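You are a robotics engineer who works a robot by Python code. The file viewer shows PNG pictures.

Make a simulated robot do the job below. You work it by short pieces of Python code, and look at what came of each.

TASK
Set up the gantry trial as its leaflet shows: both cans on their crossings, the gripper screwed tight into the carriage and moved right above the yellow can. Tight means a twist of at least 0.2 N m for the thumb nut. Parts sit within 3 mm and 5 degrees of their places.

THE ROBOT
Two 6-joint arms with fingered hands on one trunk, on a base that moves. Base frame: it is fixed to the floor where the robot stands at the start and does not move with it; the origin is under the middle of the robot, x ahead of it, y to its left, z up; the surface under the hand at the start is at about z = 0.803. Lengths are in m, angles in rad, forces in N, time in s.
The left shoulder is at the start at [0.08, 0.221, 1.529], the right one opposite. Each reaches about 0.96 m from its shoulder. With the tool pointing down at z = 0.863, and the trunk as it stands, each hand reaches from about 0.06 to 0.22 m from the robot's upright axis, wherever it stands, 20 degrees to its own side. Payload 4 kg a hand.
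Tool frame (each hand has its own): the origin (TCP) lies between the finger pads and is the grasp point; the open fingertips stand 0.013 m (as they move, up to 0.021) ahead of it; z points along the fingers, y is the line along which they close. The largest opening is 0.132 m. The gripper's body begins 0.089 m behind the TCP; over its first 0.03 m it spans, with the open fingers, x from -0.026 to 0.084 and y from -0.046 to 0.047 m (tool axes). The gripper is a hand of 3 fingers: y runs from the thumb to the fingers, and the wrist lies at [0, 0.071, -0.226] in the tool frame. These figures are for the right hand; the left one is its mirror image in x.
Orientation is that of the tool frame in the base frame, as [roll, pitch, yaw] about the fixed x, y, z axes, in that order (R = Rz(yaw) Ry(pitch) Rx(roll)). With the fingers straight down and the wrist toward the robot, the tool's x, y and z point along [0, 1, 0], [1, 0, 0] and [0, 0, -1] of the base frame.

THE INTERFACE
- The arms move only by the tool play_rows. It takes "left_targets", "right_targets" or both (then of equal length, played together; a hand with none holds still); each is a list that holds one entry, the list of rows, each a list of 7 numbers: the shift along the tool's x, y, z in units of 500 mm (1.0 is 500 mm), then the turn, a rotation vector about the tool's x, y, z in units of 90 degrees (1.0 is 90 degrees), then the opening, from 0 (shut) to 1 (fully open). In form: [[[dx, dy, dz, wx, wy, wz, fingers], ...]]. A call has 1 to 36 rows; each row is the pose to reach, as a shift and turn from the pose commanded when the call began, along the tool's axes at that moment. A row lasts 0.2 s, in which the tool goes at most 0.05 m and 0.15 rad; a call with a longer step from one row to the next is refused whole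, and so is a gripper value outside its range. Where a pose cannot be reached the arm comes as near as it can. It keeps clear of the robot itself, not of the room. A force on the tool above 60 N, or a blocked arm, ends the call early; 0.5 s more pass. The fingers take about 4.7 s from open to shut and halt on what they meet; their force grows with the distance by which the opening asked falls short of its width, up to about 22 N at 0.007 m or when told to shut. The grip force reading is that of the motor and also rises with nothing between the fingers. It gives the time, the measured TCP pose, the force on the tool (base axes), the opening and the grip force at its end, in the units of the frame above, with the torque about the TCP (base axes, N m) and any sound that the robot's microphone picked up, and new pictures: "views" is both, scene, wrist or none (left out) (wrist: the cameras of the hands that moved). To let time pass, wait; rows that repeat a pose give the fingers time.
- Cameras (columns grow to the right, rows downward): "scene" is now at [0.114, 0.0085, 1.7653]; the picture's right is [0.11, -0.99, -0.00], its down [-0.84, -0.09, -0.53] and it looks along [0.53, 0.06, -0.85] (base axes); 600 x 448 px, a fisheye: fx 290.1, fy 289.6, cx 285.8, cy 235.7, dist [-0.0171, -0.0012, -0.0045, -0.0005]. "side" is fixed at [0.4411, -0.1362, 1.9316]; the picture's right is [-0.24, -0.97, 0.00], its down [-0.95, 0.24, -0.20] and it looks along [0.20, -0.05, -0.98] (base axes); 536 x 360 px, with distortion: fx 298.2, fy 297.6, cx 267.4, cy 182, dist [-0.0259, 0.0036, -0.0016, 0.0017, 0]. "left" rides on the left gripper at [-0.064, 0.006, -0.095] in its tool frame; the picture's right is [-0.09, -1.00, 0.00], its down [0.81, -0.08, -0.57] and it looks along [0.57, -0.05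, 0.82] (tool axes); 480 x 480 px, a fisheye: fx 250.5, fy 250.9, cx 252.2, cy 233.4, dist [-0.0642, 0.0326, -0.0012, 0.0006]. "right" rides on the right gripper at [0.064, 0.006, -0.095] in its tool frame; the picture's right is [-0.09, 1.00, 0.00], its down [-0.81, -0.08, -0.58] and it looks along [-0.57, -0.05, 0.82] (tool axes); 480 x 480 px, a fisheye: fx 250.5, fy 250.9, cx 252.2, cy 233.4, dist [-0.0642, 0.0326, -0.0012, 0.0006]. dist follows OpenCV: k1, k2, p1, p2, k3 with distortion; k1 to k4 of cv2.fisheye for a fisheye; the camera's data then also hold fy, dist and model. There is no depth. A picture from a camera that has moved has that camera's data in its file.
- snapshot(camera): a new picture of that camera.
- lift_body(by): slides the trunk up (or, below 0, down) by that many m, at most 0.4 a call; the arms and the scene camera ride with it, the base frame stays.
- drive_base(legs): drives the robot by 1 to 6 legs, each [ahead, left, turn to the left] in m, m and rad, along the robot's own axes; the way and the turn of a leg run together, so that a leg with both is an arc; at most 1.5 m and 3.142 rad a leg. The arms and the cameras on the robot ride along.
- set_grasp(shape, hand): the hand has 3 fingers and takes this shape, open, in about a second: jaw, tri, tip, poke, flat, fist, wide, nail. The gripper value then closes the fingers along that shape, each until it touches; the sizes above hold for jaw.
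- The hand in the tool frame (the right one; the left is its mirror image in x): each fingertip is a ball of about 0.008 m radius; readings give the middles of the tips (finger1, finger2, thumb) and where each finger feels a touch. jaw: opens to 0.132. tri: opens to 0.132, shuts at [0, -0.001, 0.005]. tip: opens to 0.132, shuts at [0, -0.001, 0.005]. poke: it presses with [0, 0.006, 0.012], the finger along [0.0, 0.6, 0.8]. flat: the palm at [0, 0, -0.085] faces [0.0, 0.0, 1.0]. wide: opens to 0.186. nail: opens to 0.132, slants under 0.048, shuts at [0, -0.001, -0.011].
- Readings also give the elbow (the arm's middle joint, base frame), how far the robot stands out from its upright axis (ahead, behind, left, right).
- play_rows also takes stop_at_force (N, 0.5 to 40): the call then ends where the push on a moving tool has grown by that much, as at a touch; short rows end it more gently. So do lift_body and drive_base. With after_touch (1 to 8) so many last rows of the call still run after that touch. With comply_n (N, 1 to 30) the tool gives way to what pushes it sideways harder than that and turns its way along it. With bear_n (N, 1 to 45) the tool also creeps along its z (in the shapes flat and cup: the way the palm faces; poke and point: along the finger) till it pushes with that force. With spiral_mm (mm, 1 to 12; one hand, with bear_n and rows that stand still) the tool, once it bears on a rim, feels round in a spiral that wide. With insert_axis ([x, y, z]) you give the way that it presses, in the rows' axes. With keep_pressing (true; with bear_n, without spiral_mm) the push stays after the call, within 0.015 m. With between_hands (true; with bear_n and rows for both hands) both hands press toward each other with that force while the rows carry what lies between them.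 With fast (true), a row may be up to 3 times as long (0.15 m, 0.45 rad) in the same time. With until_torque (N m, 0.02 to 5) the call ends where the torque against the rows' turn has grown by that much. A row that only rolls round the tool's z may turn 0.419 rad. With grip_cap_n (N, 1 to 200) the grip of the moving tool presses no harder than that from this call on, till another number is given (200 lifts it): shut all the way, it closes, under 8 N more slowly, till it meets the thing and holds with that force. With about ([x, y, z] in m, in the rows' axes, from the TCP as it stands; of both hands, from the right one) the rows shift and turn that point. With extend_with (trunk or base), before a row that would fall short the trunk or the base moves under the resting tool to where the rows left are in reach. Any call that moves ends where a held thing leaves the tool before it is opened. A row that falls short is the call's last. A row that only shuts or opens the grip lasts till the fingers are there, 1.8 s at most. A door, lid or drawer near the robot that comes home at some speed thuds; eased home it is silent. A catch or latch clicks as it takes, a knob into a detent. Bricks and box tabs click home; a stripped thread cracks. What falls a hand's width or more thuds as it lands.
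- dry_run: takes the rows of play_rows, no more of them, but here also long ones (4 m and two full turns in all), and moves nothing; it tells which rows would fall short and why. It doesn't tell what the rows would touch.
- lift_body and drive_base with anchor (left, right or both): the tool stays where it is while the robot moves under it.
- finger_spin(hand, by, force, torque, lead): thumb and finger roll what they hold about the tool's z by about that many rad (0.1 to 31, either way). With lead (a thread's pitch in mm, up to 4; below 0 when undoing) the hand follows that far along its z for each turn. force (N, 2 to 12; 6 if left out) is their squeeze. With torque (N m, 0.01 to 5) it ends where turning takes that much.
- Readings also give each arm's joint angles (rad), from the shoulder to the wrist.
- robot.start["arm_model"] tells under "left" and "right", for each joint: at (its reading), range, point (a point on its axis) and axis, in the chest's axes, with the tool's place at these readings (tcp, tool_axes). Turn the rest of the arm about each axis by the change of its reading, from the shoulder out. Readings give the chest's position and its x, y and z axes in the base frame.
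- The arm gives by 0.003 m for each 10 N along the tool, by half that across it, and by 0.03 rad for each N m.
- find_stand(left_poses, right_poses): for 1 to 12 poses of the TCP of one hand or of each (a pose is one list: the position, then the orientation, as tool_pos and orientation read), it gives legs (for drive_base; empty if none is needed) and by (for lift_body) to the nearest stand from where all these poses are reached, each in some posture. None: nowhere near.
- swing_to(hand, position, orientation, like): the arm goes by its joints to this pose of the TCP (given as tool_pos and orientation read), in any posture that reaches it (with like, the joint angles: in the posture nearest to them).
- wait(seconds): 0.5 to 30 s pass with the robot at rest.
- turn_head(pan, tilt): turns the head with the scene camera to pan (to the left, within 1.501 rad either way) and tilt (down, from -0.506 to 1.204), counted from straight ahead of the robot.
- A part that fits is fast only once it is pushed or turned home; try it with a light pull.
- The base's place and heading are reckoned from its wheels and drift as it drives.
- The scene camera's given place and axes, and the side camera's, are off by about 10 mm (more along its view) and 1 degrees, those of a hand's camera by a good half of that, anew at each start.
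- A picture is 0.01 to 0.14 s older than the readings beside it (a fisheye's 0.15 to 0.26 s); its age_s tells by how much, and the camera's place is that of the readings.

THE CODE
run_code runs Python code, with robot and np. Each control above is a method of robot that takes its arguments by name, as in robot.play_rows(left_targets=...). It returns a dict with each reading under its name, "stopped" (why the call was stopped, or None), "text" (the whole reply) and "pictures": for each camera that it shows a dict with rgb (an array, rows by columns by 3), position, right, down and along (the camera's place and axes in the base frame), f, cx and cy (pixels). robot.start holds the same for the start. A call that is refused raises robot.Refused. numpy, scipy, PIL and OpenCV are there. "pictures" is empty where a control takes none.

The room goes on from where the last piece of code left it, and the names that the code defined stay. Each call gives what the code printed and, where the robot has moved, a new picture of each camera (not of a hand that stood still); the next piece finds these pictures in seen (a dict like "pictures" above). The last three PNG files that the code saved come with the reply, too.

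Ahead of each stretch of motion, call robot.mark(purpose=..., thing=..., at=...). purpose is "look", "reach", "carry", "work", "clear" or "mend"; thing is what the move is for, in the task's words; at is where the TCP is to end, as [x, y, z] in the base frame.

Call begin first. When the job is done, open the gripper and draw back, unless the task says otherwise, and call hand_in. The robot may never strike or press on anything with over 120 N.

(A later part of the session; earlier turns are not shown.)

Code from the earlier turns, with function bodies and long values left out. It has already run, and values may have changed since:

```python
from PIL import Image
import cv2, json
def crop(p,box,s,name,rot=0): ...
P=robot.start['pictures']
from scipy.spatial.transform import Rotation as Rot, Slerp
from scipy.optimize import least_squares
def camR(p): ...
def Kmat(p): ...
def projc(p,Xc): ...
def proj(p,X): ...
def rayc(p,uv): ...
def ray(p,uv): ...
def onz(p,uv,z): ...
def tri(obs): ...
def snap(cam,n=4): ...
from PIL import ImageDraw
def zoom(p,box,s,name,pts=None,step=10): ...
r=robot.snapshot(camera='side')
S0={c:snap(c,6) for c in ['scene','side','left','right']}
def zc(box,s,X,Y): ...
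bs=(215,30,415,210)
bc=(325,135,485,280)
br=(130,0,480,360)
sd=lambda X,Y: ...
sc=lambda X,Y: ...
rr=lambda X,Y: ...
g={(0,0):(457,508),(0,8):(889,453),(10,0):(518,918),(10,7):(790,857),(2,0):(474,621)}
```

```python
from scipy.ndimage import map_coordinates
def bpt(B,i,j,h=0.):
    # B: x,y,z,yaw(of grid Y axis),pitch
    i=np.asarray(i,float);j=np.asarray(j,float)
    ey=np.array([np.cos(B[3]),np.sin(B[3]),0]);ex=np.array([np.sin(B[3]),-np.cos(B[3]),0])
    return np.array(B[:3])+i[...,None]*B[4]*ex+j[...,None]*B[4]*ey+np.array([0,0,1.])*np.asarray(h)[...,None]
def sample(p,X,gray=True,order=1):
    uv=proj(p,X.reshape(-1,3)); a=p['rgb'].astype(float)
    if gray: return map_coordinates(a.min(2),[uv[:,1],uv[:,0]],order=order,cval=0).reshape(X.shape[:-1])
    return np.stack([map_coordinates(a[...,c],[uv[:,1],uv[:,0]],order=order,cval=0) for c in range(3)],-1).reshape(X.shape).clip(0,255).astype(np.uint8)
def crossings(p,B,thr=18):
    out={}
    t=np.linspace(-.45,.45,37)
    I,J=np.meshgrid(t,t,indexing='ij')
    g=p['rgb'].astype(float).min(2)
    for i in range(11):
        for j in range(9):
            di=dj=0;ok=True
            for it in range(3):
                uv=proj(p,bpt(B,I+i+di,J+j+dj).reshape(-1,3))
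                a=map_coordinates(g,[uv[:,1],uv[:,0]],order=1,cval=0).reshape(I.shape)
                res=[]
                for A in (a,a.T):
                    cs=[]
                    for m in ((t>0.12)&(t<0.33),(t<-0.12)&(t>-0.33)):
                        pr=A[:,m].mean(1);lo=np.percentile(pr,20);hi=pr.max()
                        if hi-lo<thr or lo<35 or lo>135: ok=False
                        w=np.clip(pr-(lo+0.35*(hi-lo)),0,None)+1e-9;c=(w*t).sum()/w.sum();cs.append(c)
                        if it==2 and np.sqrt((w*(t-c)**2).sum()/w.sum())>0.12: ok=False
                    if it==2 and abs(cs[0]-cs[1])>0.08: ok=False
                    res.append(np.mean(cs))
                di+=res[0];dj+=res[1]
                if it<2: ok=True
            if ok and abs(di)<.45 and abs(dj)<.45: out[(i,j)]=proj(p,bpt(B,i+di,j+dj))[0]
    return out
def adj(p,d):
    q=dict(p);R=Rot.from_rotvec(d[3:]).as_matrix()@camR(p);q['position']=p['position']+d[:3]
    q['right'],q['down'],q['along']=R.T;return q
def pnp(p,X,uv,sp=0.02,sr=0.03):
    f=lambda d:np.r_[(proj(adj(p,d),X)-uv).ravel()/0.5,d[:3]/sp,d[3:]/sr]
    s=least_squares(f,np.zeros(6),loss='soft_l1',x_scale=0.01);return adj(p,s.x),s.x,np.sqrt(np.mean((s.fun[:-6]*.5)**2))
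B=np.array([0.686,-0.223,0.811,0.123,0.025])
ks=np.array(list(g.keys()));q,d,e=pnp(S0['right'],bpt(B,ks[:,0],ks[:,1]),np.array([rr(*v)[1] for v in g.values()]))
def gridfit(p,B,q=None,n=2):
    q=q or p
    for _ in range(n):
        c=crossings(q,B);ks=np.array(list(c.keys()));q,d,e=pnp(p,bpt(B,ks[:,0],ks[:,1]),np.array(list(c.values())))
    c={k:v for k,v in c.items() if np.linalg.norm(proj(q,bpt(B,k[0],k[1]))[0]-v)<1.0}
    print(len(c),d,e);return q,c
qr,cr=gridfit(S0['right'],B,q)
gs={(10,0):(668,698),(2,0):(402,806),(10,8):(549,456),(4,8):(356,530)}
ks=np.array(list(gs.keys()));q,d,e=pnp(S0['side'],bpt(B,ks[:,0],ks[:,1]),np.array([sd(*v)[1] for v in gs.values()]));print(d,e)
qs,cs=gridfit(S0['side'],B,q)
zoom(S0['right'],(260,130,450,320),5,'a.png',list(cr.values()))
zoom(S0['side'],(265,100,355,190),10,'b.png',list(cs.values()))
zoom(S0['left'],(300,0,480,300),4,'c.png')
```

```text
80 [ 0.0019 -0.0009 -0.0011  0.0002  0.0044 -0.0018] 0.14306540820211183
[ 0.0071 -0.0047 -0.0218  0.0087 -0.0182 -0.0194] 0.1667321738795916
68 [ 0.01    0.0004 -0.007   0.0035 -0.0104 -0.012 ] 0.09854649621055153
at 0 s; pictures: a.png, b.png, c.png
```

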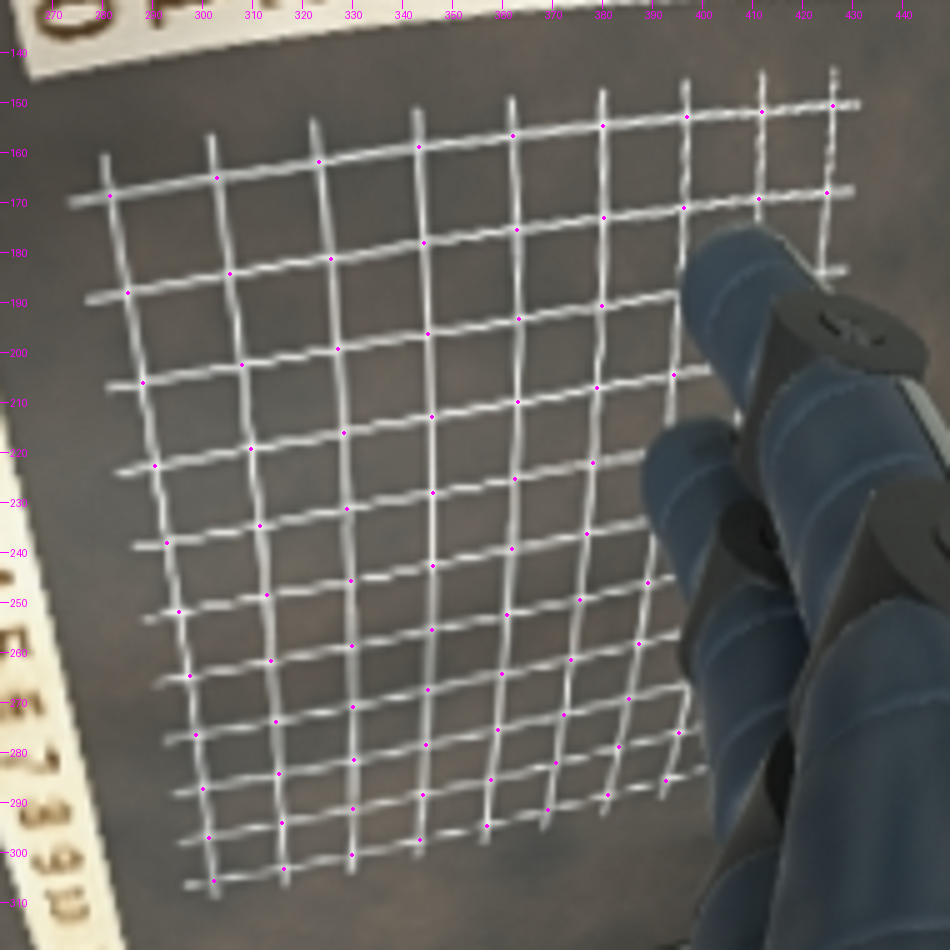

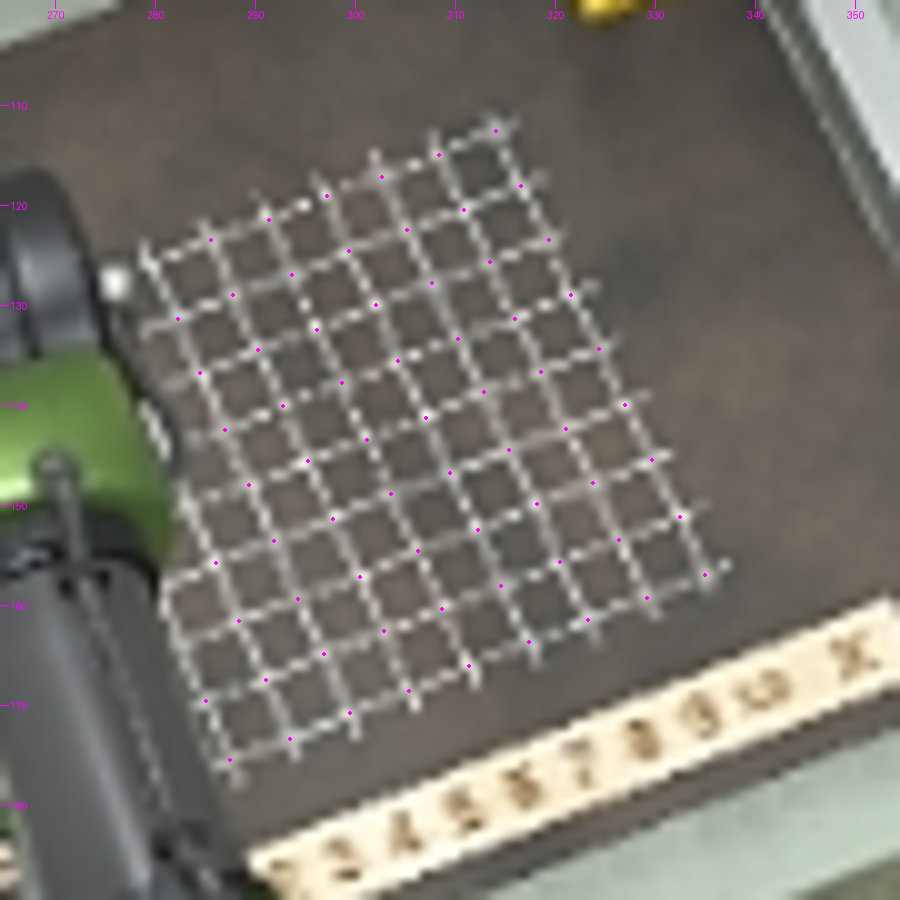

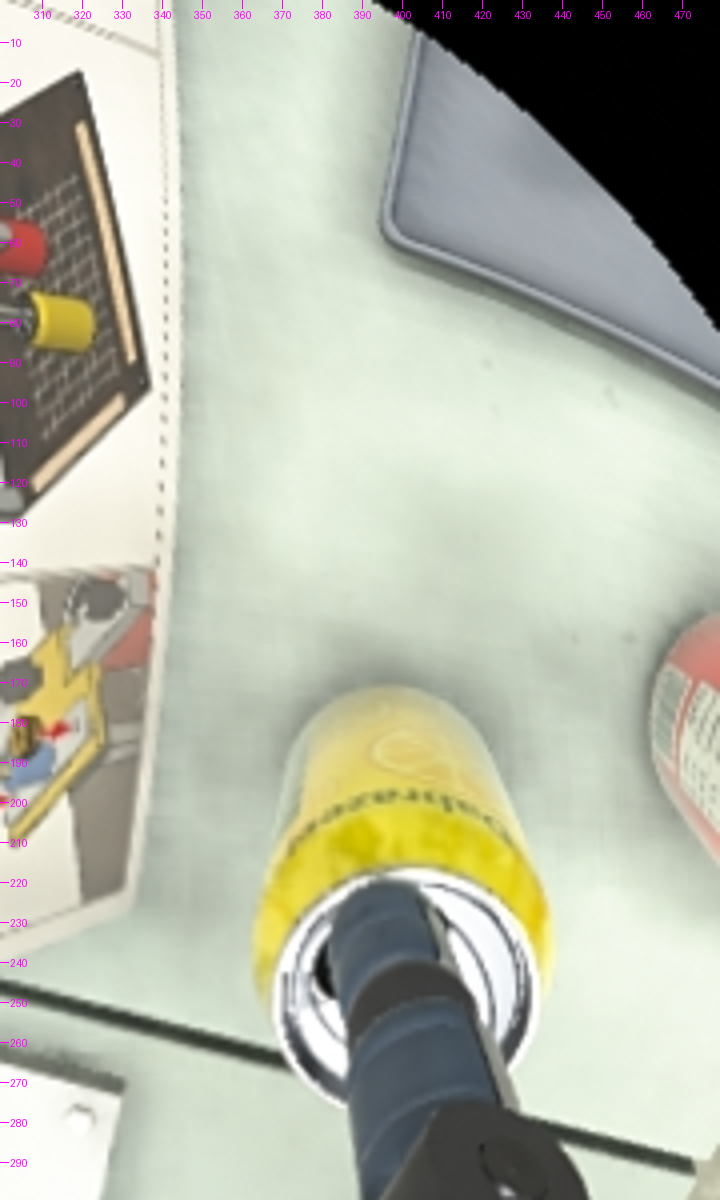

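```python
bs2=(125,165,255,255);bc2=(215,210,335,290);bl=(300,0,480,300);bs3=(150,98,240,185)
D=lambda X,Y:('side',zc(bs,5.5,X,Y));C=lambda X,Y:('scene',zc(bc,7,X,Y));R_=lambda X,Y:('right',zc(br,3,X,Y))
D2=lambda X,Y:('side',zc(bs2,8,X,Y));C2=lambda X,Y:('scene',zc(bc2,9,X,Y));L=lambda X,Y:('left',zc(bl,4,X,Y));D3=lambda X,Y:('side',zc(bs3,12,X,Y))
pts=dict(knobX=[D(878,619),C(926,594)],knobY=[D(695,234),C(767,213)],
 plFL=[D(602,394),C(655,322)],plBL=[D(517,223),C(587,167)],plFR=[D(692,358),C(754,322)],
 beamL=[D(58,310),C(103,101)],sliderBL=[D(546,108),C(623,94)],sliderBR=[D(650,74),C(728,99)],
 boltR=[D(846,732),R_(428,1027)],boltL=[C(182,921),R_(244,441)],cornerFL=[C(158,945),R_(206,410)],
 nutF=[D2(681,363),C2(663,410)],nutN=[D2(677,516),C2(606,556)],
 sbolt=[D2(907,348),C2(908,480),R_(220,103)],sFR=[D2(972,350),C2(982,503),R_(212,185)],sBR=[D2(884,128),R_(540,122)],sFL=[D2(861,398),C2(840,517)],
 holeN=[D2(874,303),C2(930,319)],holeF=[D2(804,124),C2(906,138)],gFR=[D2(922,320),C2(973,349),R_(108,78)],gtop=[D2(826,197),C2(930,167)],
 red=[D2(350,588),C2(271,423)],yel=[D2(163,402),C2(150,192)],trayBL=[D2(553,268),C2(555,283),L(383,240)],
 leafBR=[D3(1072,828),C2(1016,172),R_(676,199)],leafTR=[D3(790,60),C(33,141)],
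 ring=[D(1000,601),C(1002,768)],redbtn=[D(946,61),C(986,183)],studN=[D(629,343),C(694,281)],studF=[D(571,227),C(644,176)])
cams=['side','scene','right','left']
gc={(0,0):zc(bc,7,222,802),(2,0):zc(bc,7,325,799),(0,2):zc(bc,7,209,727)[::1]}
X0={k:tri([(S0[c],uv) for c,uv in v])[0] for k,v in pts.items()}
def unpack(x):
    Q={c:adj(S0[c],x[6*i:6*i+6]) for i,c in enumerate(cams)};Bq=np.r_[x[24:28],0.025];return Q,Bq,x[28:].reshape(-1,3)
def f(x):
    Q,Bq,X=unpack(x);r=[]
    for i,c in enumerate(cams):
        s=(0.007,0.011) if i<2 else (0.004,0.006)
        r+= [x[6*i:6*i+3]/s[0],x[6*i+3:6*i+6]/s[1]]
    for c,cc in (('right',cr),('side',cs)):
        ks=np.array(list(cc.keys()));r.append((proj(Q[c],bpt(Bq,ks[:,0],ks[:,1]))-np.array(list(cc.values()))).ravel()/0.3)
    r.append((proj(Q['scene'],bpt(Bq,2,0))[0]-gc[(2,0)])/0.5)
    for (k,v),Xk in zip(pts.items(),X):
        for c,uv in v: r.append((proj(Q[c],Xk)[0]-uv)/0.5)
    return np.concatenate(r)
s=least_squares(f,np.r_[np.zeros(24),B[:4],np.array(list(X0.values())).ravel()],x_scale=0.01,loss='soft_l1',max_nfev=30)
Q0,B,X=unpack(s.x);print(s.x[:24].reshape(4,6),B)
dside=s.x[:6].copy();dscene=s.x[6:12].copy()
def tog(X,B_=None):
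    B_=B if B_ is None else B_
    d=np.asarray(X)-B_[:3];ey=np.array([np.cos(B_[3]),np.sin(B_[3]),0]);ex=np.array([np.sin(B_[3]),-np.cos(B_[3]),0])
    return np.stack([d@ex,d@ey,d[...,2]],-1)*1000
W=dict(zip(pts,X))
for k in pts: print(k,W[k],tog(W[k]).round(1),[np.round(proj(Q0[c],W[k])[0]-uv,1).tolist() for c,uv in pts[k]])
```

```text
[[ 0.0061  0.0058 -0.0008  0.0007 -0.0025 -0.004 ]
 [-0.0013 -0.0042 -0.004   0.0105 -0.0032 -0.0249]
 [-0.0107  0.0024  0.001   0.0002  0.0042  0.0074]
 [ 0.0036 -0.0028  0.0004 -0.0015 -0.0016  0.0004]] [ 0.6744 -0.2195  0.8131  0.1321  0.025 ]
knobX [ 0.6643 -0.522   1.0642] [298.6 -49.9 251.1] [[-0.0, -0.0], [0.0, 0.0]]
knobY [ 0.9114 -0.4903  1.0751] [299.6 199.3 261.9] [[0.1, 0.0], [-0.1, -0.0]]
plFL [ 0.8401 -0.4157  1.0491] [216.3 138.4 236. ] [[-0.5, -0.1], [0.6, 0.1]]
plBL [ 0.9596 -0.3997  1.0484] [216.2 259.  235.2] [[-0.1, -0.0], [0.2, 0.0]]
plFR [ 0.8471 -0.4737  1.0521] [274.8 137.8 239. ] [[-0.0, -0.0], [0.0, 0.0]]
beamL [ 0.9737 -0.1213  1.046 ] [-57.9 309.6 232.9] [[-0.0, -0.0], [0.0, 0.0]]
sliderBL [ 1.0289 -0.4378  1.0507] [263.1 322.7 237.6] [[-0.1, -0.0], [0.1, 0.0]]
sliderBR [ 1.0301 -0.5036  1.0587] [328.5 315.2 245.6] [[0.2, 0.0], [-0.3, -0.1]]
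boltR [ 0.6512 -0.5854  0.8155] [359.6 -71.1   2.4] [[0.0, 0.3], [0.1, 0.0]]
boltL [ 0.5983 -0.1849  0.8157] [-44.4 -70.8   2.6] [[-0.0, 0.0], [0.0, 0.0]]
cornerFL [ 0.5851 -0.1716  0.8122] [-59.2 -82.2  -0.9] [[-0.2, 0.0], [0.0, 0.1]]
nutF [0.6239 0.0479 0.8241] [-271.7  -14.8   11. ] [[0.1, 0.0], [-0.1, -0.0]]
nutN [0.5551 0.0648 0.8259] [-297.5  -80.8   12.8] [[-0.0, -0.0], [0.0, 0.0]]
sbolt [ 0.6049 -0.0547  0.8136] [-172.5  -47.2    0.4] [[0.0, 0.4], [0.1, -0.1], [0.1, -0.0]]
sFR [ 0.598  -0.0855  0.8093] [-142.8  -58.1   -3.8] [[0.4, 0.0], [0.1, 0.0], [0.0, -0.1]]
sBR [ 0.7169 -0.0676  0.7949] [-145.    62.2  -18.2] [[-0.0, -0.0], [-0.0, 0.0]]
sFL [ 0.5898 -0.0276  0.8049] [-201.3  -58.6   -8.2] [[-0.1, -0.0], [0.1, 0.0]]
holeN [ 0.6119 -0.0534  0.9297] [-172.9  -40.   116.6] [[-0.1, -0.0], [0.1, 0.0]]
holeF [ 0.6959 -0.0419  0.9261] [-173.2   44.7  112.9] [[0.0, 0.0], [-0.0, -0.0]]
gFR [ 0.6019 -0.0696  0.9262] [-158.1  -52.1  113.1] [[-0.6, -0.3], [-0.0, 0.1], [-0.0, 0.1]]
gtop [ 0.6525 -0.0482  0.9709] [-172.7    0.9  157.7] [[0.2, 0.0], [-0.2, -0.1]]
red [0.5494 0.1848 0.9296] [-417.3  -70.6  116.5] [[-0.0, -0.0], [0.0, 0.0]]
yel [0.6448 0.2474 0.9314] [-466.7   32.2  118.3] [[-0.2, -0.0], [0.2, 0.1]]
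trayBL [0.6831 0.0983 0.8207] [-313.9   50.5    7.5] [[-0.1, 0.1], [-0.0, 0.0], [-0.0, -0.0]]
leafBR [ 0.7639 -0.0968  0.8085] [-109.8  104.9   -4.6] [[0.3, -0.0], [-0.3, -0.1], [-0.0, -0.0]]
leafTR [ 0.9137 -0.0794  1.0649] [-107.3  255.6  251.7] [[0.0, 0.0], [-0.0, -0.0]]
ring [ 0.71   -0.7089  0.8455] [489.8 -29.1  32.4] [[0.2, 0.0], [-0.3, -0.1]]
redbtn [ 0.9967 -0.6821  1.0559] [501.  258.6 242.8] [[-0.0, -0.0], [0.0, 0.0]]
studN [ 0.86   -0.4364  1.0639] [239.4 155.4 250.8] [[-0.1, -0.0], [0.1, 0.0]]
studF [ 0.9398 -0.4251  1.0643] [238.8 236.1 251.2] [[-0.1, -0.0], [0.1, 0.0]]
at 0 s; pictures: none, as the robot has not moved
```

```python
AM=robot.start['arm_model']
ST=dict(robot.start)
def fk(h,q,chest=None,full=False):
    m=AM[h];R=np.eye(3);t=np.zeros(3);P_=[]
    for i in range(7):
        p=np.array(m['point'][i]);a=np.array(m['axis'][i],float);P_.append(R@p+t)
        if np.linalg.norm(a)<.5: continue
        Ri=Rot.from_rotvec(a/np.linalg.norm(a)*(q[i]-m['at'][i])).as_matrix()
        t=R@(p-Ri@p)+t;R=R@Ri
    c=np.array(ST['chest position']) if chest is None else np.array(chest);Rc=np.array(ST['chest axes']).T
    pos=c+Rc@(R@np.array(m['tcp'])+t);Rt=Rc@R@np.array(m['tool_axes']).T
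    if full: return pos,Rt,np.array(P_)@Rc.T+c
    return pos,Rt
IDX=[0,1,3,4,5,6]
def ik(h,pos,R,q0=None,chest=None):
    m=AM[h];rg=np.array(m['range'])[IDX];q0=np.array(ST[h+'_joint angles'] if q0 is None else q0,float)
    def ex(x): q=np.zeros(7);q[IDX]=x;return q
    def f(x):
        p,Rt=fk(h,ex(x),chest);return np.r_[p-pos,0.2*Rot.from_matrix(R.T@Rt).as_rotvec()]
    s=least_squares(f,np.clip(q0[IDX],rg[:,0]+1e-3,rg[:,1]-1e-3),bounds=(rg[:,0],rg[:,1]),xtol=1e-6,ftol=1e-6,max_nfev=40)
    return ex(s.x),np.linalg.norm(s.fun)
def ori(head,dip,roll=0):
    # z along heading (deg), dipped below the horizontal; roll 0: tool x up/ahead, y to the right
    h,d=np.radians([head,dip]);z=np.array([np.cos(h)*np.cos(d),np.sin(h)*np.cos(d),-np.sin(d)])
    y=np.array([np.sin(h),-np.cos(h),0]);x=np.cross(y,z)
    return np.c_[x,y,z]@Rot.from_euler('z',roll,degrees=True).as_matrix()
def pose(h,s=None):
    s=s or ST;return np.array(s[h+'_tool_pos'],float),Rot.from_euler('xyz',s[h+'_orientation']).as_matrix()
for h in ('left','right'): print(fk(h,ST[h+'_joint angles']),pose(h))
tests=dict(redpick=([.555,.182,.89],ori(45,30)),yelpick=([.65,.245,.89],ori(45,30)),redplace=([.83,-.403,.90],ori(-18,30)),yelplace=([.74,-.29,.9],ori(-5,30)),
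 knob=([.915,-.49,1.065],ori(0,45)),knob60=([.915,-.49,1.065],ori(0,60)),knob2=([.75,-.35,1.065],ori(0,45)),
 gpick=([.655,-.05,.95],ori(7,90)),gpick60=([.655,-.05,.95],ori(7,60)),ghigh=([.74,-.29,1.2],ori(7,90)),ghigh60=([.74,-.29,1.2],ori(7,60)),gplace=([.74,-.29,1.08],ori(7,90)),
 nutpick=([.628,.046,.82],ori(40,90)),nutpick2=([.56,.062,.82],ori(40,90)),nutF=([.78,-.285,1.07],ori(7,90)),nutFb=([.78,-.285,1.07],ori(-30,90)))
for dx,dz in ((0,-.15),(0,-.22),(0.1,-.05),(.12,-.12)):
    print('---',dx,dz)
    for k,(p,R) in tests.items():
        q,e=ik('right',np.array(p),R,[0,.6,0,1.0,-.5,-1.2,-1.2],np.array(ST['chest position'])+[dx,0,dz]);print(k,q.round(2),round(e,3))
tp,tR=pose('right');tips=np.array(ST['right_fingertips'])@tR.T+tp
def ballpts(p,c,r,n=24):
    v=c-p['position'];v/=np.linalg.norm(v);a=np.cross(v,[0,0.3,1]);a/=np.linalg.norm(a);b=np.cross(v,a);t=np.linspace(0,2*np.pi,n,endpoint=False)
    return proj(p,c+r*(np.cos(t)[:,None]*a+np.sin(t)[:,None]*b))
zoom(S0['right'],(80,150,480,300),3,'a.png',np.vstack([ballpts(S0['right'],c,.008) for c in tips]),step=20)
```

```text
(array([0.7252, 0.2201, 1.0001]), array([[ 0.0001,  0.8766,  0.4813],
       [ 1.    , -0.0001,  0.    ],
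       [ 0.    ,  0.4813, -0.8766]])) (array([0.7282, 0.2218, 0.9986]), array([[-0.0012,  0.8773,  0.4799],
       [ 1.    ,  0.0006,  0.0015],
       [ 0.001 ,  0.4799, -0.8773]]))
(array([ 0.6537, -0.1845,  0.9864]), array([[ 0.    ,  1.    ,  0.0008],
       [ 1.    ,  0.    , -0.0016],
       [-0.0016,  0.0008, -1.    ]])) (array([ 0.6572, -0.1835,  0.9843]), array([[ 0.0018,  1.    , -0.0016],
       [ 1.    , -0.0018,  0.    ],
       [ 0.    , -0.0016, -1.    ]]))
--- 0 -0.15
redpick [-0.51  0.16  0.    1.49  1.09 -1.12  0.65] 0.0
yelpick [-0.52  0.52  0.    0.97  1.17 -1.04  0.49] 0.0
redplace [ 0.33  0.58  0.    0.89 -2.02  0.82 -2.54] 0.0
yelplace [ 0.26  0.25  0.    1.4   1.05 -1.03  0.71] 0.0
knob [ 0.45  1.25  0.    0.21  1.   -1.19  0.59] 0.037
knob60 [ 0.42  1.3   0.    0.21  0.85 -1.25  0.81] 0.06
knob2 [ 0.37  0.57  0.    1.54  0.92 -1.62  1.19] 0.0
gpick [-0.17  0.64  0.    1.26  0.72 -1.79  1.82] 0.0
gpick60 [-0.18  0.32  0.    1.69  0.67 -1.47  1.56] 0.0
ghigh [ 0.2   1.51  0.    0.25  0.73 -2.01  1.49] 0.024
ghigh60 [ 0.27  0.89  0.    1.5   0.95 -1.99  1.58] 0.0
gplace [ 0.2   1.08  0.    0.79  0.74 -2.01  1.54] 0.006
nutpick [-0.35  0.83  0.    0.53  0.65 -1.63  1.17] 0.0
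nutpick2 [-0.41  0.56  0.    1.03  0.68 -1.76  1.36] 0.0
nutF [ 0.19  1.36  0.    0.21  0.67 -1.76  1.33] 0.003
nutFb [ 0.1   0.81  0.    1.35  0.25 -1.45 -3.  ] 0.241
--- 0 -0.22
redpick [-0.51  0.18  0.    1.67  1.02 -1.22  0.84] 0.0
yelpick [-0.52  0.5   0.    1.21  1.06 -1.14  0.71] 0.0
redplace [ 0.33  0.55  0.    1.14 -2.18  0.93 -2.29] 0.0
yelplace [ 0.26  0.27  0.    1.58  0.97 -1.14  0.9 ] 0.0
knob [ 0.45  1.35  0.    0.21  0.99 -1.27  0.67] 0.028
knob60 [ 0.43  1.39  0.    0.21  0.84 -1.33  0.88] 0.053
knob2 [ 0.37  0.66  0.    1.6   0.93 -1.71  1.32] 0.0
gpick [-0.17  0.71  0.    1.36  0.75 -1.91  1.94] 0.0
gpick60 [-0.18  0.39  0.    1.8   0.67 -1.62  1.67] 0.0
ghigh [ 0.2   1.72  0.    0.03  0.72 -1.98  1.47] 0.017
ghigh60 [ 0.27  1.    0.    1.49  1.   -2.01  1.68] 0.01
gplace [ 0.2   1.33  0.    0.48  0.74 -2.01  1.53] 0.023
nutpick [-0.35  0.76  0.    0.87  0.68 -1.84  1.34] 0.0
nutpick2 [-0.41  0.56  0.    1.23  0.72 -1.92  1.49] 0.0
nutF [ 0.19  1.41  0.    0.3   0.7  -1.87  1.42] 0.0
nutFb [ 0.17  0.9   0.    1.42  0.48 -1.63 -3.  ] 0.232
--- 0.1 -0.05
redpick [-0.65 -0.03  0.    1.41  1.21 -0.89  0.44] 0.0
yelpick [-0.63  0.32  0.    0.97  1.29 -0.88  0.31] 0.0
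redplace [ 0.4   0.33  0.    0.98 -1.87  0.82 -2.77] 0.0
yelplace [ 0.33  0.02  0.    1.39  1.2  -0.99  0.42] 0.0
knob [ 0.53  0.97  0.    0.5   1.01 -1.37  0.57] 0.0
knob60 [ 0.49  1.17  0.    0.21  0.86 -1.36  0.71] 0.014
knob2 [ 0.45  0.24  0.    1.74  0.95 -1.6   1.05] 0.0
gpick [-0.21  0.31  0.    1.49  0.7  -1.7   1.79] 0.0
gpick60 [-0.23  0.    0.    1.8   0.67 -1.28  1.47] 0.0
ghigh [ 0.27  0.67  0.    1.57  0.94 -2.01  1.86] 0.069
ghigh60 [ 0.32  0.51  0.    1.88  0.98 -2.01  1.55] 0.003
gplace [ 0.24  0.61  0.    1.37  0.78 -2.01  1.6 ] 0.027
nutpick [-0.41  0.51  0.    0.81  0.66 -1.55  1.19] 0.0
nutpick2 [-0.5   0.31  0.    1.12  0.68 -1.59  1.32] 0.0
nutF [ 0.22  0.75  0.    1.12  0.74 -2.01  1.51] 0.002
nutFb [-0.    0.45  0.    1.63  0.   -1.32 -3.  ] 0.243
--- 0.12 -0.12
redpick [-0.68 -0.1   0.    1.7   1.06 -0.95  0.7 ] 0.0
yelpick [-0.66  0.21  0.    1.34  1.1  -0.95  0.63] 0.0
redplace [ 0.42  0.22  0.    1.35 -2.07  0.94 -2.48] 0.0
yelplace [ 0.35 -0.06  0.    1.69  1.09 -1.1   0.64] 0.0
knob [ 0.55  0.85  0.    0.93  0.98 -1.56  0.83] 0.0
knob60 [ 0.51  1.06  0.    0.62  0.85 -1.63  0.94] 0.0
knob2 [ 0.47  0.27  0.    1.92  0.98 -1.73  1.21] 0.0
gpick [-0.22  0.31  0.    1.71  0.73 -1.85  1.94] 0.0
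gpick60 [-0.24 -0.    0.    2.02  0.64 -1.44  1.61] 0.0
ghigh [ 0.32  0.7   0.    1.72  1.13 -2.01  2.05] 0.092
ghigh60 [ 0.35  0.55  0.    2.01  1.08 -2.01  1.71] 0.026
gplace [ 0.26  0.57  0.    1.62  0.88 -2.01  1.78] 0.06
nutpick [-0.42  0.38  0.    1.21  0.68 -1.77  1.38] 0.0
nutpick2 [-0.52  0.23  0.    1.44  0.7  -1.76  1.49] 0.0
nutF [ 0.23  0.7   0.    1.37  0.83 -2.01  1.7 ] 0.041
nutFb [ 0.21  0.61  0.    1.74  0.57 -1.79 -3.  ] 0.23
at 0 s; pictures: a.png
```

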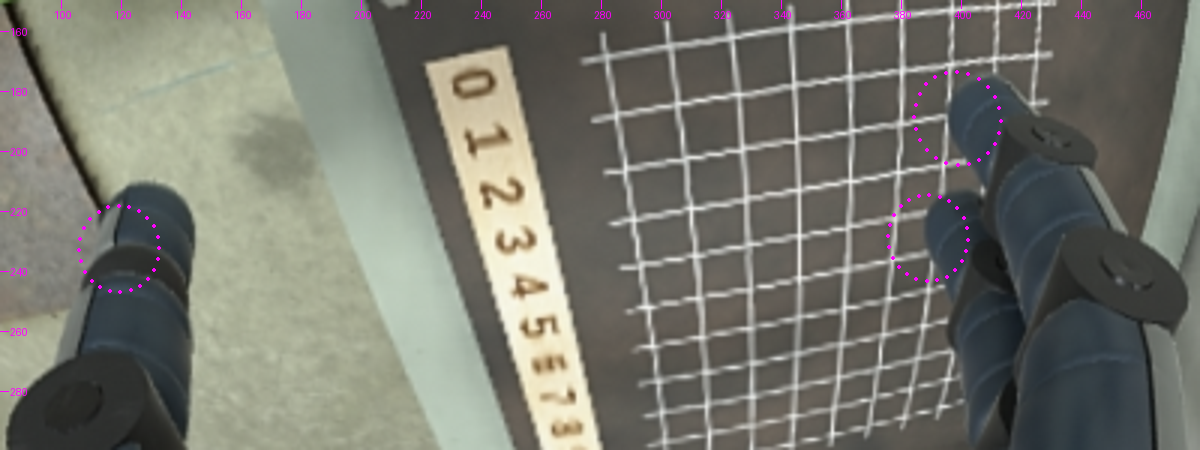

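```python
def ikm(h,p,R,chest=None):
    best=None
    for q0 in ([0,.5,0,1.2,.8,-1.4,1.0],[0,.5,0,1.2,.3,-1.3,2.3],[0,.5,0,1.2,0,-1.5,0],[0,.5,0,1.2,-.5,-1.5,-1.5]):
        q,e=ik(h,np.array(p),R,q0,chest)
        if best is None or e<best[1]-1e-4: best=(q,e)
        if e<1e-4: break
    return best
tests=dict(redpick=([.55,.184,.89],ori(45,30)),yelpick=([.645,.247,.89],ori(45,30)),redplace=([.825,-.401,.90],ori(-18,30)),yelplace=([.734,-.287,.9],ori(-5,30)),
 knob=([.911,-.49,1.065],ori(-20,45)),knob60=([.911,-.49,1.065],ori(-30,60)),knob90=([.911,-.49,1.065],ori(-83,90)),knob2=([.745,-.35,1.065],ori(-30,60)),
 gpick=([.655,-.05,.95],ori(-50,90)),ghigh=([.734,-.287,1.2],ori(-50,90)),ghigh83=([.734,-.287,1.2],ori(-83,90)),gplace=([.734,-.287,1.08],ori(-50,90)),
 nutpick=([.624,.048,.82],ori(0,90)),nutpick2=([.555,.065,.82],ori(0,90)),nutF=([.776,-.282,1.07],ori(-20,90)),nutN=([.692,-.292,1.07],ori(-20,90)),nutNh=([.692,-.292,1.13],ori(-20,90)))
for dx,dy,dz in ((0,0,-.15),(0.1,0,-.04),(.12,0,0),(.14,0,0)):
    print('---',dx,dy,dz)
    for k,(p,R) in tests.items():
        q,e=ikm('right',p,R,np.array(ST['chest position'])+[dx,dy,dz]);print(k,q.round(2),round(e,3))
print('base front',tri([(Q0['side'],np.array([231.5,313.])),(Q0['scene'],np.array([263,388.5])),(Q0['right'],np.array([105,46.]))]))
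print('table edge',onz(Q0['side'],[[184,254],[254,226],[305,204],[143,272]],0.803))
zoom(S0['scene'],(150,260,450,448),3.5,'a.png',step=20)
zoom(S0['side'],(130,230,400,360),4,'b.png',step=20)
```

```text
--- 0 0 -0.15
redpick [-0.52  0.15  0.    1.5   1.09 -1.12  0.66] 0.0
yelpick [-0.53  0.5   0.    0.99  1.16 -1.03  0.5 ] 0.0
redplace [ 0.33  0.56  0.    0.93  1.11 -0.82  0.62] 0.0
yelplace [ 0.26  0.23  0.    1.42  1.05 -1.03  0.72] 0.0
knob [ 0.4   1.25  0.    0.21  0.95 -0.96  0.85] 0.007
knob60 [ 0.37  1.3   0.    0.21  0.76 -0.95  1.25] 0.028
knob90 [ 0.34  1.33  0.    0.21  0.42 -0.72  2.47] 0.064
knob2 [ 0.25  0.61  0.    1.58  0.54 -1.51  1.82] 0.0
gpick [-0.24  0.49  0.    1.52  0.3  -1.37  2.72] 0.0
ghigh [ 0.18  1.02  0.    1.33  0.54 -1.82  2.54] 0.0
ghigh83 [ 0.13  0.97  0.    1.44  0.16 -1.72  2.97] 0.0
gplace [ 0.18  0.83  0.    1.32  0.52 -1.64  2.43] 0.0
nutpick [-0.35  0.58  0.    0.99  0.67 -1.35  1.84] 0.0
nutpick2 [-0.43  0.39  0.    1.3   0.64 -1.39  1.98] 0.0
nutF [ 0.19  1.06  0.    0.82  0.69 -1.71  1.89] 0.0
nutN [ 0.23  0.8   0.    1.35  0.75 -1.93  2.04] 0.0
nutNh [ 0.23  0.88  0.    1.37  0.78 -2.01  2.13] 0.0
--- 0.1 0 -0.04
redpick [-0.66 -0.02  0.    1.38  1.23 -0.87  0.41] 0.0
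yelpick [-0.64  0.32  0.    0.93  1.32 -0.86  0.27] 0.0
redplace [ 0.4   0.33  0.    0.96  1.29 -0.81  0.33] 0.0
yelplace [ 0.33  0.01  0.    1.37  1.22 -0.98  0.39] 0.0
knob [ 0.47  0.73  0.    0.92  0.88 -1.14  0.99] 0.0
knob60 [ 0.43  0.88  0.    0.75  0.72 -1.16  1.33] 0.0
knob90 [ 0.4   1.19  0.    0.21  0.46 -0.77  2.39] 0.015
knob2 [ 0.3   0.25  0.    1.8   0.58 -1.42  1.71] 0.0
gpick [-0.29  0.16  0.    1.67  0.28 -1.19  2.72] 0.0
ghigh [ 0.22  0.62  0.    1.76  0.56 -1.86  2.53] 0.0
ghigh83 [ 0.15  0.57  0.    1.85  0.18 -1.74  2.96] 0.0
gplace [ 0.22  0.45  0.    1.65  0.54 -1.62  2.38] 0.0
nutpick [-0.42  0.33  0.    1.06  0.69 -1.16  1.78] 0.0
nutpick2 [-0.52  0.16  0.    1.29  0.66 -1.15  1.91] 0.0
nutF [ 0.22  0.63  0.    1.31  0.71 -1.77  1.91] 0.0
nutN [ 0.27  0.42  0.    1.66  0.75 -1.91  1.97] 0.0
nutNh [ 0.27  0.49  0.    1.74  0.79 -2.01  2.08] 0.002
--- 0.12 0 0
redpick [-0.69 -0.02  0.    1.25  1.34 -0.8   0.26] 0.0
yelpick [-0.67  0.35  0.    0.77  1.45 -0.81  0.09] 0.0
redplace [ 0.42  0.33  0.    0.82  1.42 -0.8   0.14] 0.0
yelplace [ 0.34  0.    0.    1.26  1.3  -0.96  0.24] 0.0
knob [ 0.48  0.67  0.    0.92  0.91 -1.11  0.92] 0.0
knob60 [ 0.44  0.8   0.    0.78  0.74 -1.13  1.29] 0.0
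knob90 [ 0.41  1.14  0.    0.21  0.49 -0.74  2.35] 0.011
knob2 [ 0.31  0.17  0.    1.79  0.6  -1.35  1.64] 0.0
gpick [-0.31  0.1   0.    1.63  0.28 -1.09  2.7 ] 0.0
ghigh [ 0.23  0.51  0.    1.81  0.56 -1.82  2.5 ] 0.0
ghigh83 [ 0.16  0.46  0.    1.9   0.18 -1.68  2.94] 0.0
gplace [ 0.23  0.36  0.    1.66  0.54 -1.56  2.34] 0.0
nutpick [-0.44  0.31  0.    0.96  0.73 -1.06  1.71] 0.0
nutpick2 [-0.55  0.14  0.    1.19  0.69 -1.04  1.85] 0.0
nutF [ 0.23  0.55  0.    1.33  0.7  -1.73  1.86] 0.0
nutN [ 0.29  0.34  0.    1.67  0.73 -1.86  1.9 ] 0.0
nutNh [ 0.29  0.4   0.    1.76  0.77 -1.97  2.02] 0.0
--- 0.14 0 0
redpick [-0.73 -0.06  0.    1.3   1.35 -0.77  0.27] 0.0
yelpick [-0.7   0.28  0.    0.86  1.43 -0.78  0.14] 0.0
redplace [ 0.44  0.27  0.    0.92  1.38 -0.82  0.19] 0.0
yelplace [ 0.36 -0.05  0.    1.32  1.29 -0.98  0.24] 0.0
knob [ 0.5   0.6   0.    1.03  0.9  -1.15  0.95] 0.0
knob60 [ 0.46  0.72  0.    0.92  0.73 -1.19  1.33] 0.0
knob90 [ 0.42  1.07  0.    0.35  0.46 -0.85  2.39] 0.0
knob2 [ 0.33  0.12  0.    1.85  0.6  -1.37  1.64] 0.0
gpick [-0.32  0.05  0.    1.69  0.27 -1.09  2.72] 0.0
ghigh [ 0.24  0.47  0.    1.89  0.57 -1.85  2.51] 0.0
ghigh83 [ 0.17  0.42  0.    1.97  0.19 -1.71  2.94] 0.0
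gplace [ 0.24  0.31  0.    1.74  0.54 -1.58  2.34] 0.0
nutpick [-0.46  0.25  0.    1.05  0.72 -1.07  1.75] 0.0
nutpick2 [-0.57  0.09  0.    1.26  0.68 -1.04  1.88] 0.0
nutF [ 0.23  0.49  0.    1.42  0.71 -1.76  1.88] 0.0
nutN [ 0.3   0.29  0.    1.74  0.74 -1.88  1.91] 0.0
nutNh [ 0.3   0.36  0.    1.83  0.78 -2.    2.03] 0.0
base front (array([0.1542, 0.1403, 0.2613]), [[0.5, -0.9], [-0.6, 0.3], [-0.5, 0.0]])
table edge [[ 0.4904  0.1786  0.803 ]
 [ 0.5265 -0.0973  0.803 ]
 [ 0.5591 -0.3054  0.803 ]
 [ 0.4637  0.3383  0.803 ]]
at 0 s; pictures: a.png, b.png
```

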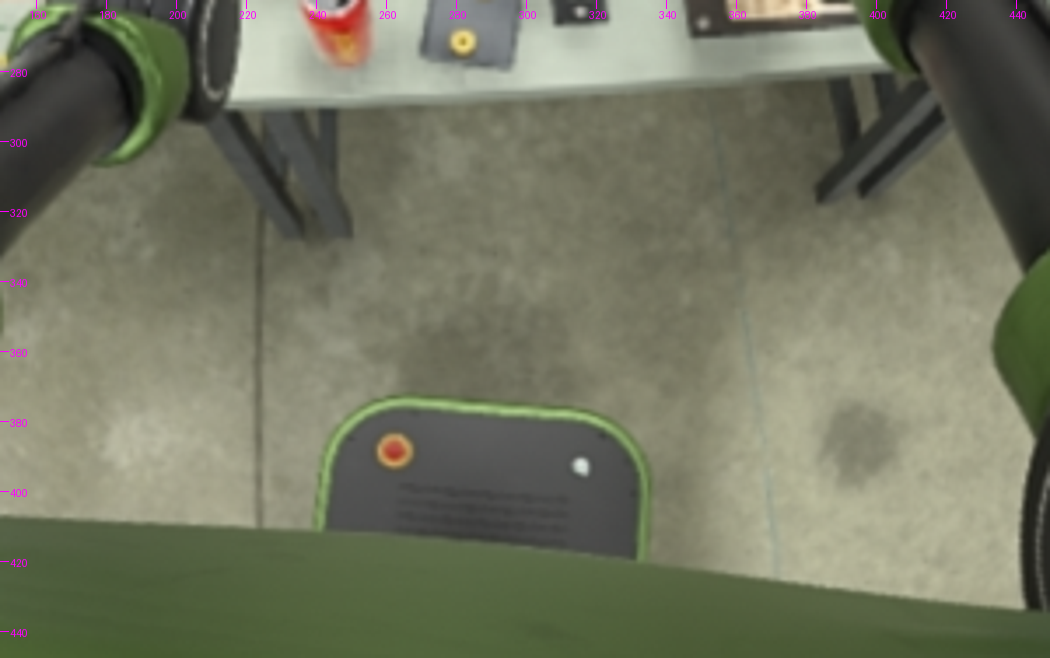

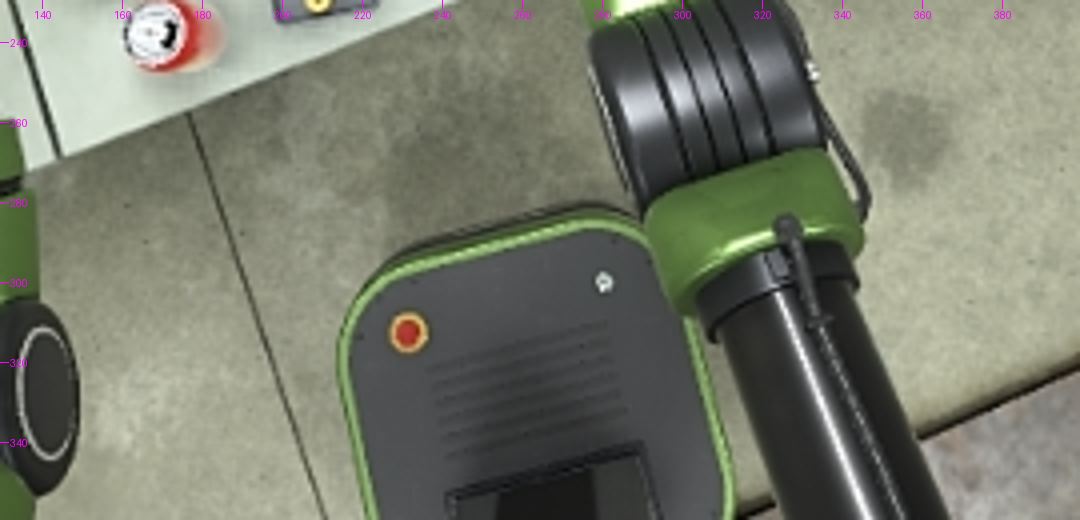

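```python
from scipy.ndimage import gaussian_filter1d
GR={'left':1.0,'right':1.0}
def densify(h,wps,blend=0.03,start=None):
    p0,R0=start or pose(h);ps=[p0]+[np.array(w[0],float) for w in wps];Rs=[R0]
    for w in wps: Rs.append(Rs[-1] if w[1] is None else w[1])
    rs=Rot.from_matrix(np.array(Rs))
    seg=[max(np.linalg.norm(ps[i+1]-ps[i]),(rs[i].inv()*rs[i+1]).magnitude()/3.,1e-5) for i in range(len(wps))]
    u=np.r_[0,np.cumsum(seg)];t=np.linspace(0,u[-1],601)
    Pp=np.stack([np.interp(t,u,np.array(ps)[:,k]) for k in range(3)],1);Qq=Slerp(u,rs)(np.clip(t,0,u[-1])).as_quat()
    for i in range(1,len(Qq)):
        if Qq[i]@Qq[i-1]<0: Qq[i]*=-1
    A=np.c_[Pp,Qq]
    if len(wps)>1 and blend>0:
        sg=min(blend/2/u[-1]*600,120);E=np.vstack([2*A[0]-A[:0:-1],A,2*A[-1]-A[-2::-1]]);A=gaussian_filter1d(E,sg,axis=0)[600:1201]
    return A,u[-1]
def prof(n):
    ra=min(3.,n/2);x=np.linspace(0,n,n*20+1);v=np.minimum(1,np.minimum(x,n-x)/ra+0.12);s=np.r_[0,np.cumsum((v[1:]+v[:-1])/2)];return (s/s[-1])[20::20]
def nrows(Ln,v):
    for n in range(1,200):
        if np.diff(np.r_[0,prof(n)]).max()*Ln<=v: return n
def plan(h,wps,v=0.04,g=None,n=None,blend=0.03,start=None,gspan=(0,1)):
    A,Ln=densify(h,wps,blend,start);n=n or nrows(Ln,v);s=prof(n)
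    A=np.stack([np.interp(s*600,np.arange(601),A[:,k]) for k in range(7)],1)
    g0=GR[h];g=g0 if g is None else g
    return [(a[:3],Rot.from_quat(a[3:]).as_matrix(),float(g0+(g-g0)*np.clip(((i+1)/n-gspan[0])/(gspan[1]-gspan[0]),0,1))) for i,a in enumerate(A)]
def torows(h,pl):
    p0,R0=pose(h)
    return [[float(x) for x in np.r_[R0.T@(p-p0)/0.5,Rot.from_matrix(R0.T@R).as_rotvec()/(np.pi/2),g]] for p,R,g in pl]
def upd(r,show=True,h='right'):
    ST.update({k:v for k,v in r.items() if k!='pictures'})
    if show:
        skip=('left_','chest axes','stands out','head pan','trunk travel') if h=='right' else ('chest axes',)
        print(' | '.join(l for l in r['text'].split('\n') if not l.startswith(skip)))
    return r
def play(right=None,left=None,show=True,**kw):
    a={}
    if right: a['right_targets']=[torows('right',right)]
    if left: a['left_targets']=[torows('left',left)]
    r=robot.play_rows(**a,**kw)
    if right: GR['right']=right[-1][2]
    if left: GR['left']=left[-1][2]
    return upd(r,show,'both' if left else 'right')
def dry(h,pl): print(robot.dry_run(**{h+'_targets':[torows(h,pl)]})['text'])
def chk(h,pl,every=3):
    q=np.array(ST[h+'_joint angles'])
    for i,(p,R,g) in enumerate(pl):
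        q,e=ik(h,p,R,q)
        if i%every==0 or i==len(pl)-1 or e>1e-3:
            J=fk(h,q,full=True)[2];print(i,p.round(3),q.round(2),round(e,3),'wrist',J[5].round(3),'elbow',J[3].round(2))
RL=Rot.from_euler('z',28,degrees=True).as_matrix()@pose('left')[1]
plR=plan('right',[([.47,-.06,1.06],ori(5,30))],v=0.045)
plL=plan('left',[([.69,.25,1.04],pose('left')[1]),([.43,.44,1.05],RL)],n=len(plR),blend=.05)
print(len(plR));chk('right',plR);chk('left',plL);dry('right',plR);dry('left',plL)
```

```text
16
0 [ 0.653 -0.181  0.986] [-0.05  0.93  0.    0.39  0.07 -2.01  0.08] 0.003 wrist [ 0.724 -0.187  1.211] elbow [ 0.4  -0.2   1.33]
1 [ 0.645 -0.175  0.989] [-0.04  0.92  0.    0.41  0.14 -2.01  0.13] 0.014 wrist [ 0.723 -0.193  1.209] elbow [ 0.4  -0.21  1.33]
2 [ 0.632 -0.167  0.994] [-0.03  0.88  0.    0.47  0.24 -2.01  0.19] 0.032 wrist [ 0.718 -0.202  1.204] elbow [ 0.39 -0.21  1.32]
3 [ 0.618 -0.158  1.   ] [-0.02  0.48  0.    1.19  0.39 -2.01  0.38] 0.04 wrist [ 0.63  -0.208  1.205] elbow [ 0.29 -0.22  1.21]
4 [ 0.605 -0.149  1.006] [-0.01  0.36  0.    1.39  0.49 -2.01  0.49] 0.03 wrist [ 0.593 -0.215  1.214] elbow [ 0.25 -0.22  1.19]
5 [ 0.591 -0.14   1.011] [-0.    0.29  0.    1.52  0.58 -2.01  0.58] 0.017 wrist [ 0.566 -0.22   1.223] elbow [ 0.22 -0.22  1.18]
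6 [ 0.577 -0.131  1.017] [ 0.01  0.23  0.    1.62  0.65 -2.01  0.66] 0.001 wrist [ 0.543 -0.225  1.23 ] elbow [ 0.2  -0.22  1.17]
9 [ 0.536 -0.104  1.033] [-0.02 -0.05  0.    1.92  0.79 -1.66  0.83] 0.0 wrist [ 0.438 -0.216  1.217] elbow [ 0.1  -0.22  1.15]
12 [ 0.495 -0.077  1.05 ] [-0.16 -0.32  0.    2.1   0.82 -1.13  0.95] 0.0 wrist [ 0.337 -0.181  1.192] elbow [-0.   -0.23  1.16]
15 [ 0.47 -0.06  1.06] [-0.35 -0.45  0.    2.13  0.76 -0.7   1.09] 0.0 wrist [ 0.281 -0.148  1.173] elbow [-0.04 -0.27  1.17]
0 [0.723 0.225 1.004] [ 0.01  0.63  0.    1.01 -0.   -1.84 -0.01] 0.0 wrist [0.677 0.225 1.236] elbow [0.33 0.22 1.25]
3 [0.676 0.261 1.038] [ 0.07  0.48  0.    1.36 -0.01 -2.01 -0.04] 0.007 wrist [0.626 0.259 1.265] elbow [0.29 0.23 1.21]
4 [0.654 0.277 1.041] [ 0.1   0.4   0.    1.47 -0.01 -2.01 -0.03] 0.015 wrist [0.598 0.272 1.262] elbow [0.26 0.24 1.2 ]
5 [0.631 0.293 1.042] [ 0.13  0.33  0.    1.57 -0.01 -2.01 -0.02] 0.021 wrist [0.57  0.286 1.259] elbow [0.24 0.24 1.19]
6 [0.608 0.31  1.043] [ 0.17  0.26  0.    1.66 -0.   -2.01 -0.02] 0.025 wrist [0.543 0.299 1.256] elbow [0.21 0.24 1.18]
7 [0.585 0.326 1.044] [ 0.21  0.2   0.    1.73 -0.   -2.01 -0.01] 0.029 wrist [0.516 0.312 1.254] elbow [0.19 0.24 1.17]
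8 [0.563 0.343 1.045] [ 0.25  0.14  0.    1.81 -0.   -2.01 -0.01] 0.032 wrist [0.491 0.325 1.253] elbow [0.17 0.24 1.16]
9 [0.54  0.36  1.046] [ 0.3   0.09  0.    1.87 -0.   -2.01 -0.01] 0.034 wrist [0.466 0.337 1.252] elbow [0.15 0.24 1.16]
10 [0.517 0.376 1.047] [ 0.35  0.04  0.    1.93 -0.   -2.01 -0.02] 0.036 wrist [0.442 0.35  1.252] elbow [0.13 0.24 1.15]
11 [0.495 0.393 1.048] [ 0.4  -0.    0.    1.98 -0.01 -2.01 -0.03] 0.037 wrist [0.418 0.362 1.252] elbow [0.11 0.23 1.15]
12 [0.472 0.409 1.048] [ 0.46 -0.04  0.    2.02 -0.01 -2.01 -0.05] 0.038 wrist [0.396 0.375 1.252] elbow [0.1  0.23 1.15]
13 [0.451 0.425 1.049] [ 0.51 -0.08  0.    2.06 -0.01 -2.01 -0.07] 0.038 wrist [0.375 0.386 1.253] elbow [0.09 0.22 1.15]
14 [0.437 0.435 1.05 ] [ 0.55 -0.1   0.    2.08 -0.02 -2.01 -0.08] 0.038 wrist [0.362 0.394 1.253] elbow [0.08 0.22 1.15]
15 [0.43 0.44 1.05] [ 0.57 -0.1   0.    2.09 -0.02 -2.01 -0.09] 0.039 wrist [0.356 0.397 1.254] elbow [0.08 0.22 1.15]
right hand would fall short: row 1, 2, 3, 4, 5, 6, 7, 8, 9, 10, 11, 12, 13, 14, 15, 16 (row 1: joint 5 at its end (1 is at the shoulder); short by 0.005 m and 0.035 rad; another posture of the arm reaches the last pose; with extend_with the robot looks for a place from which the rows are in reach)
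right fingertips at the last pose, as now bent (base frame): [[0.483, -0.134, 1.071], [0.471, -0.135, 1.05], [0.463, 0.014, 1.061]]
left hand would fall short: row 4, 5, 6, 7, 8, 9, 10, 11, 12, 13, 14, 15, 16 (row 4: joint 5 at its end (1 is at the shoulder); short by 0.01 m and 0.017 rad; no clear posture reaches the last pose from here; it does with the base 0.0 m ahead and -0.3 to the left; it does with the tool turned by [0.122, -0.227, 0.0] rad about the base axes; with extend_with the robot looks for a place from which the rows are in reach)
left fingertips at the last pose, as now bent (base frame): [[0.494, 0.46, 1.082], [0.482, 0.482, 1.082], [0.372, 0.409, 1.011]]
at 0 s; pictures: scene, side
```

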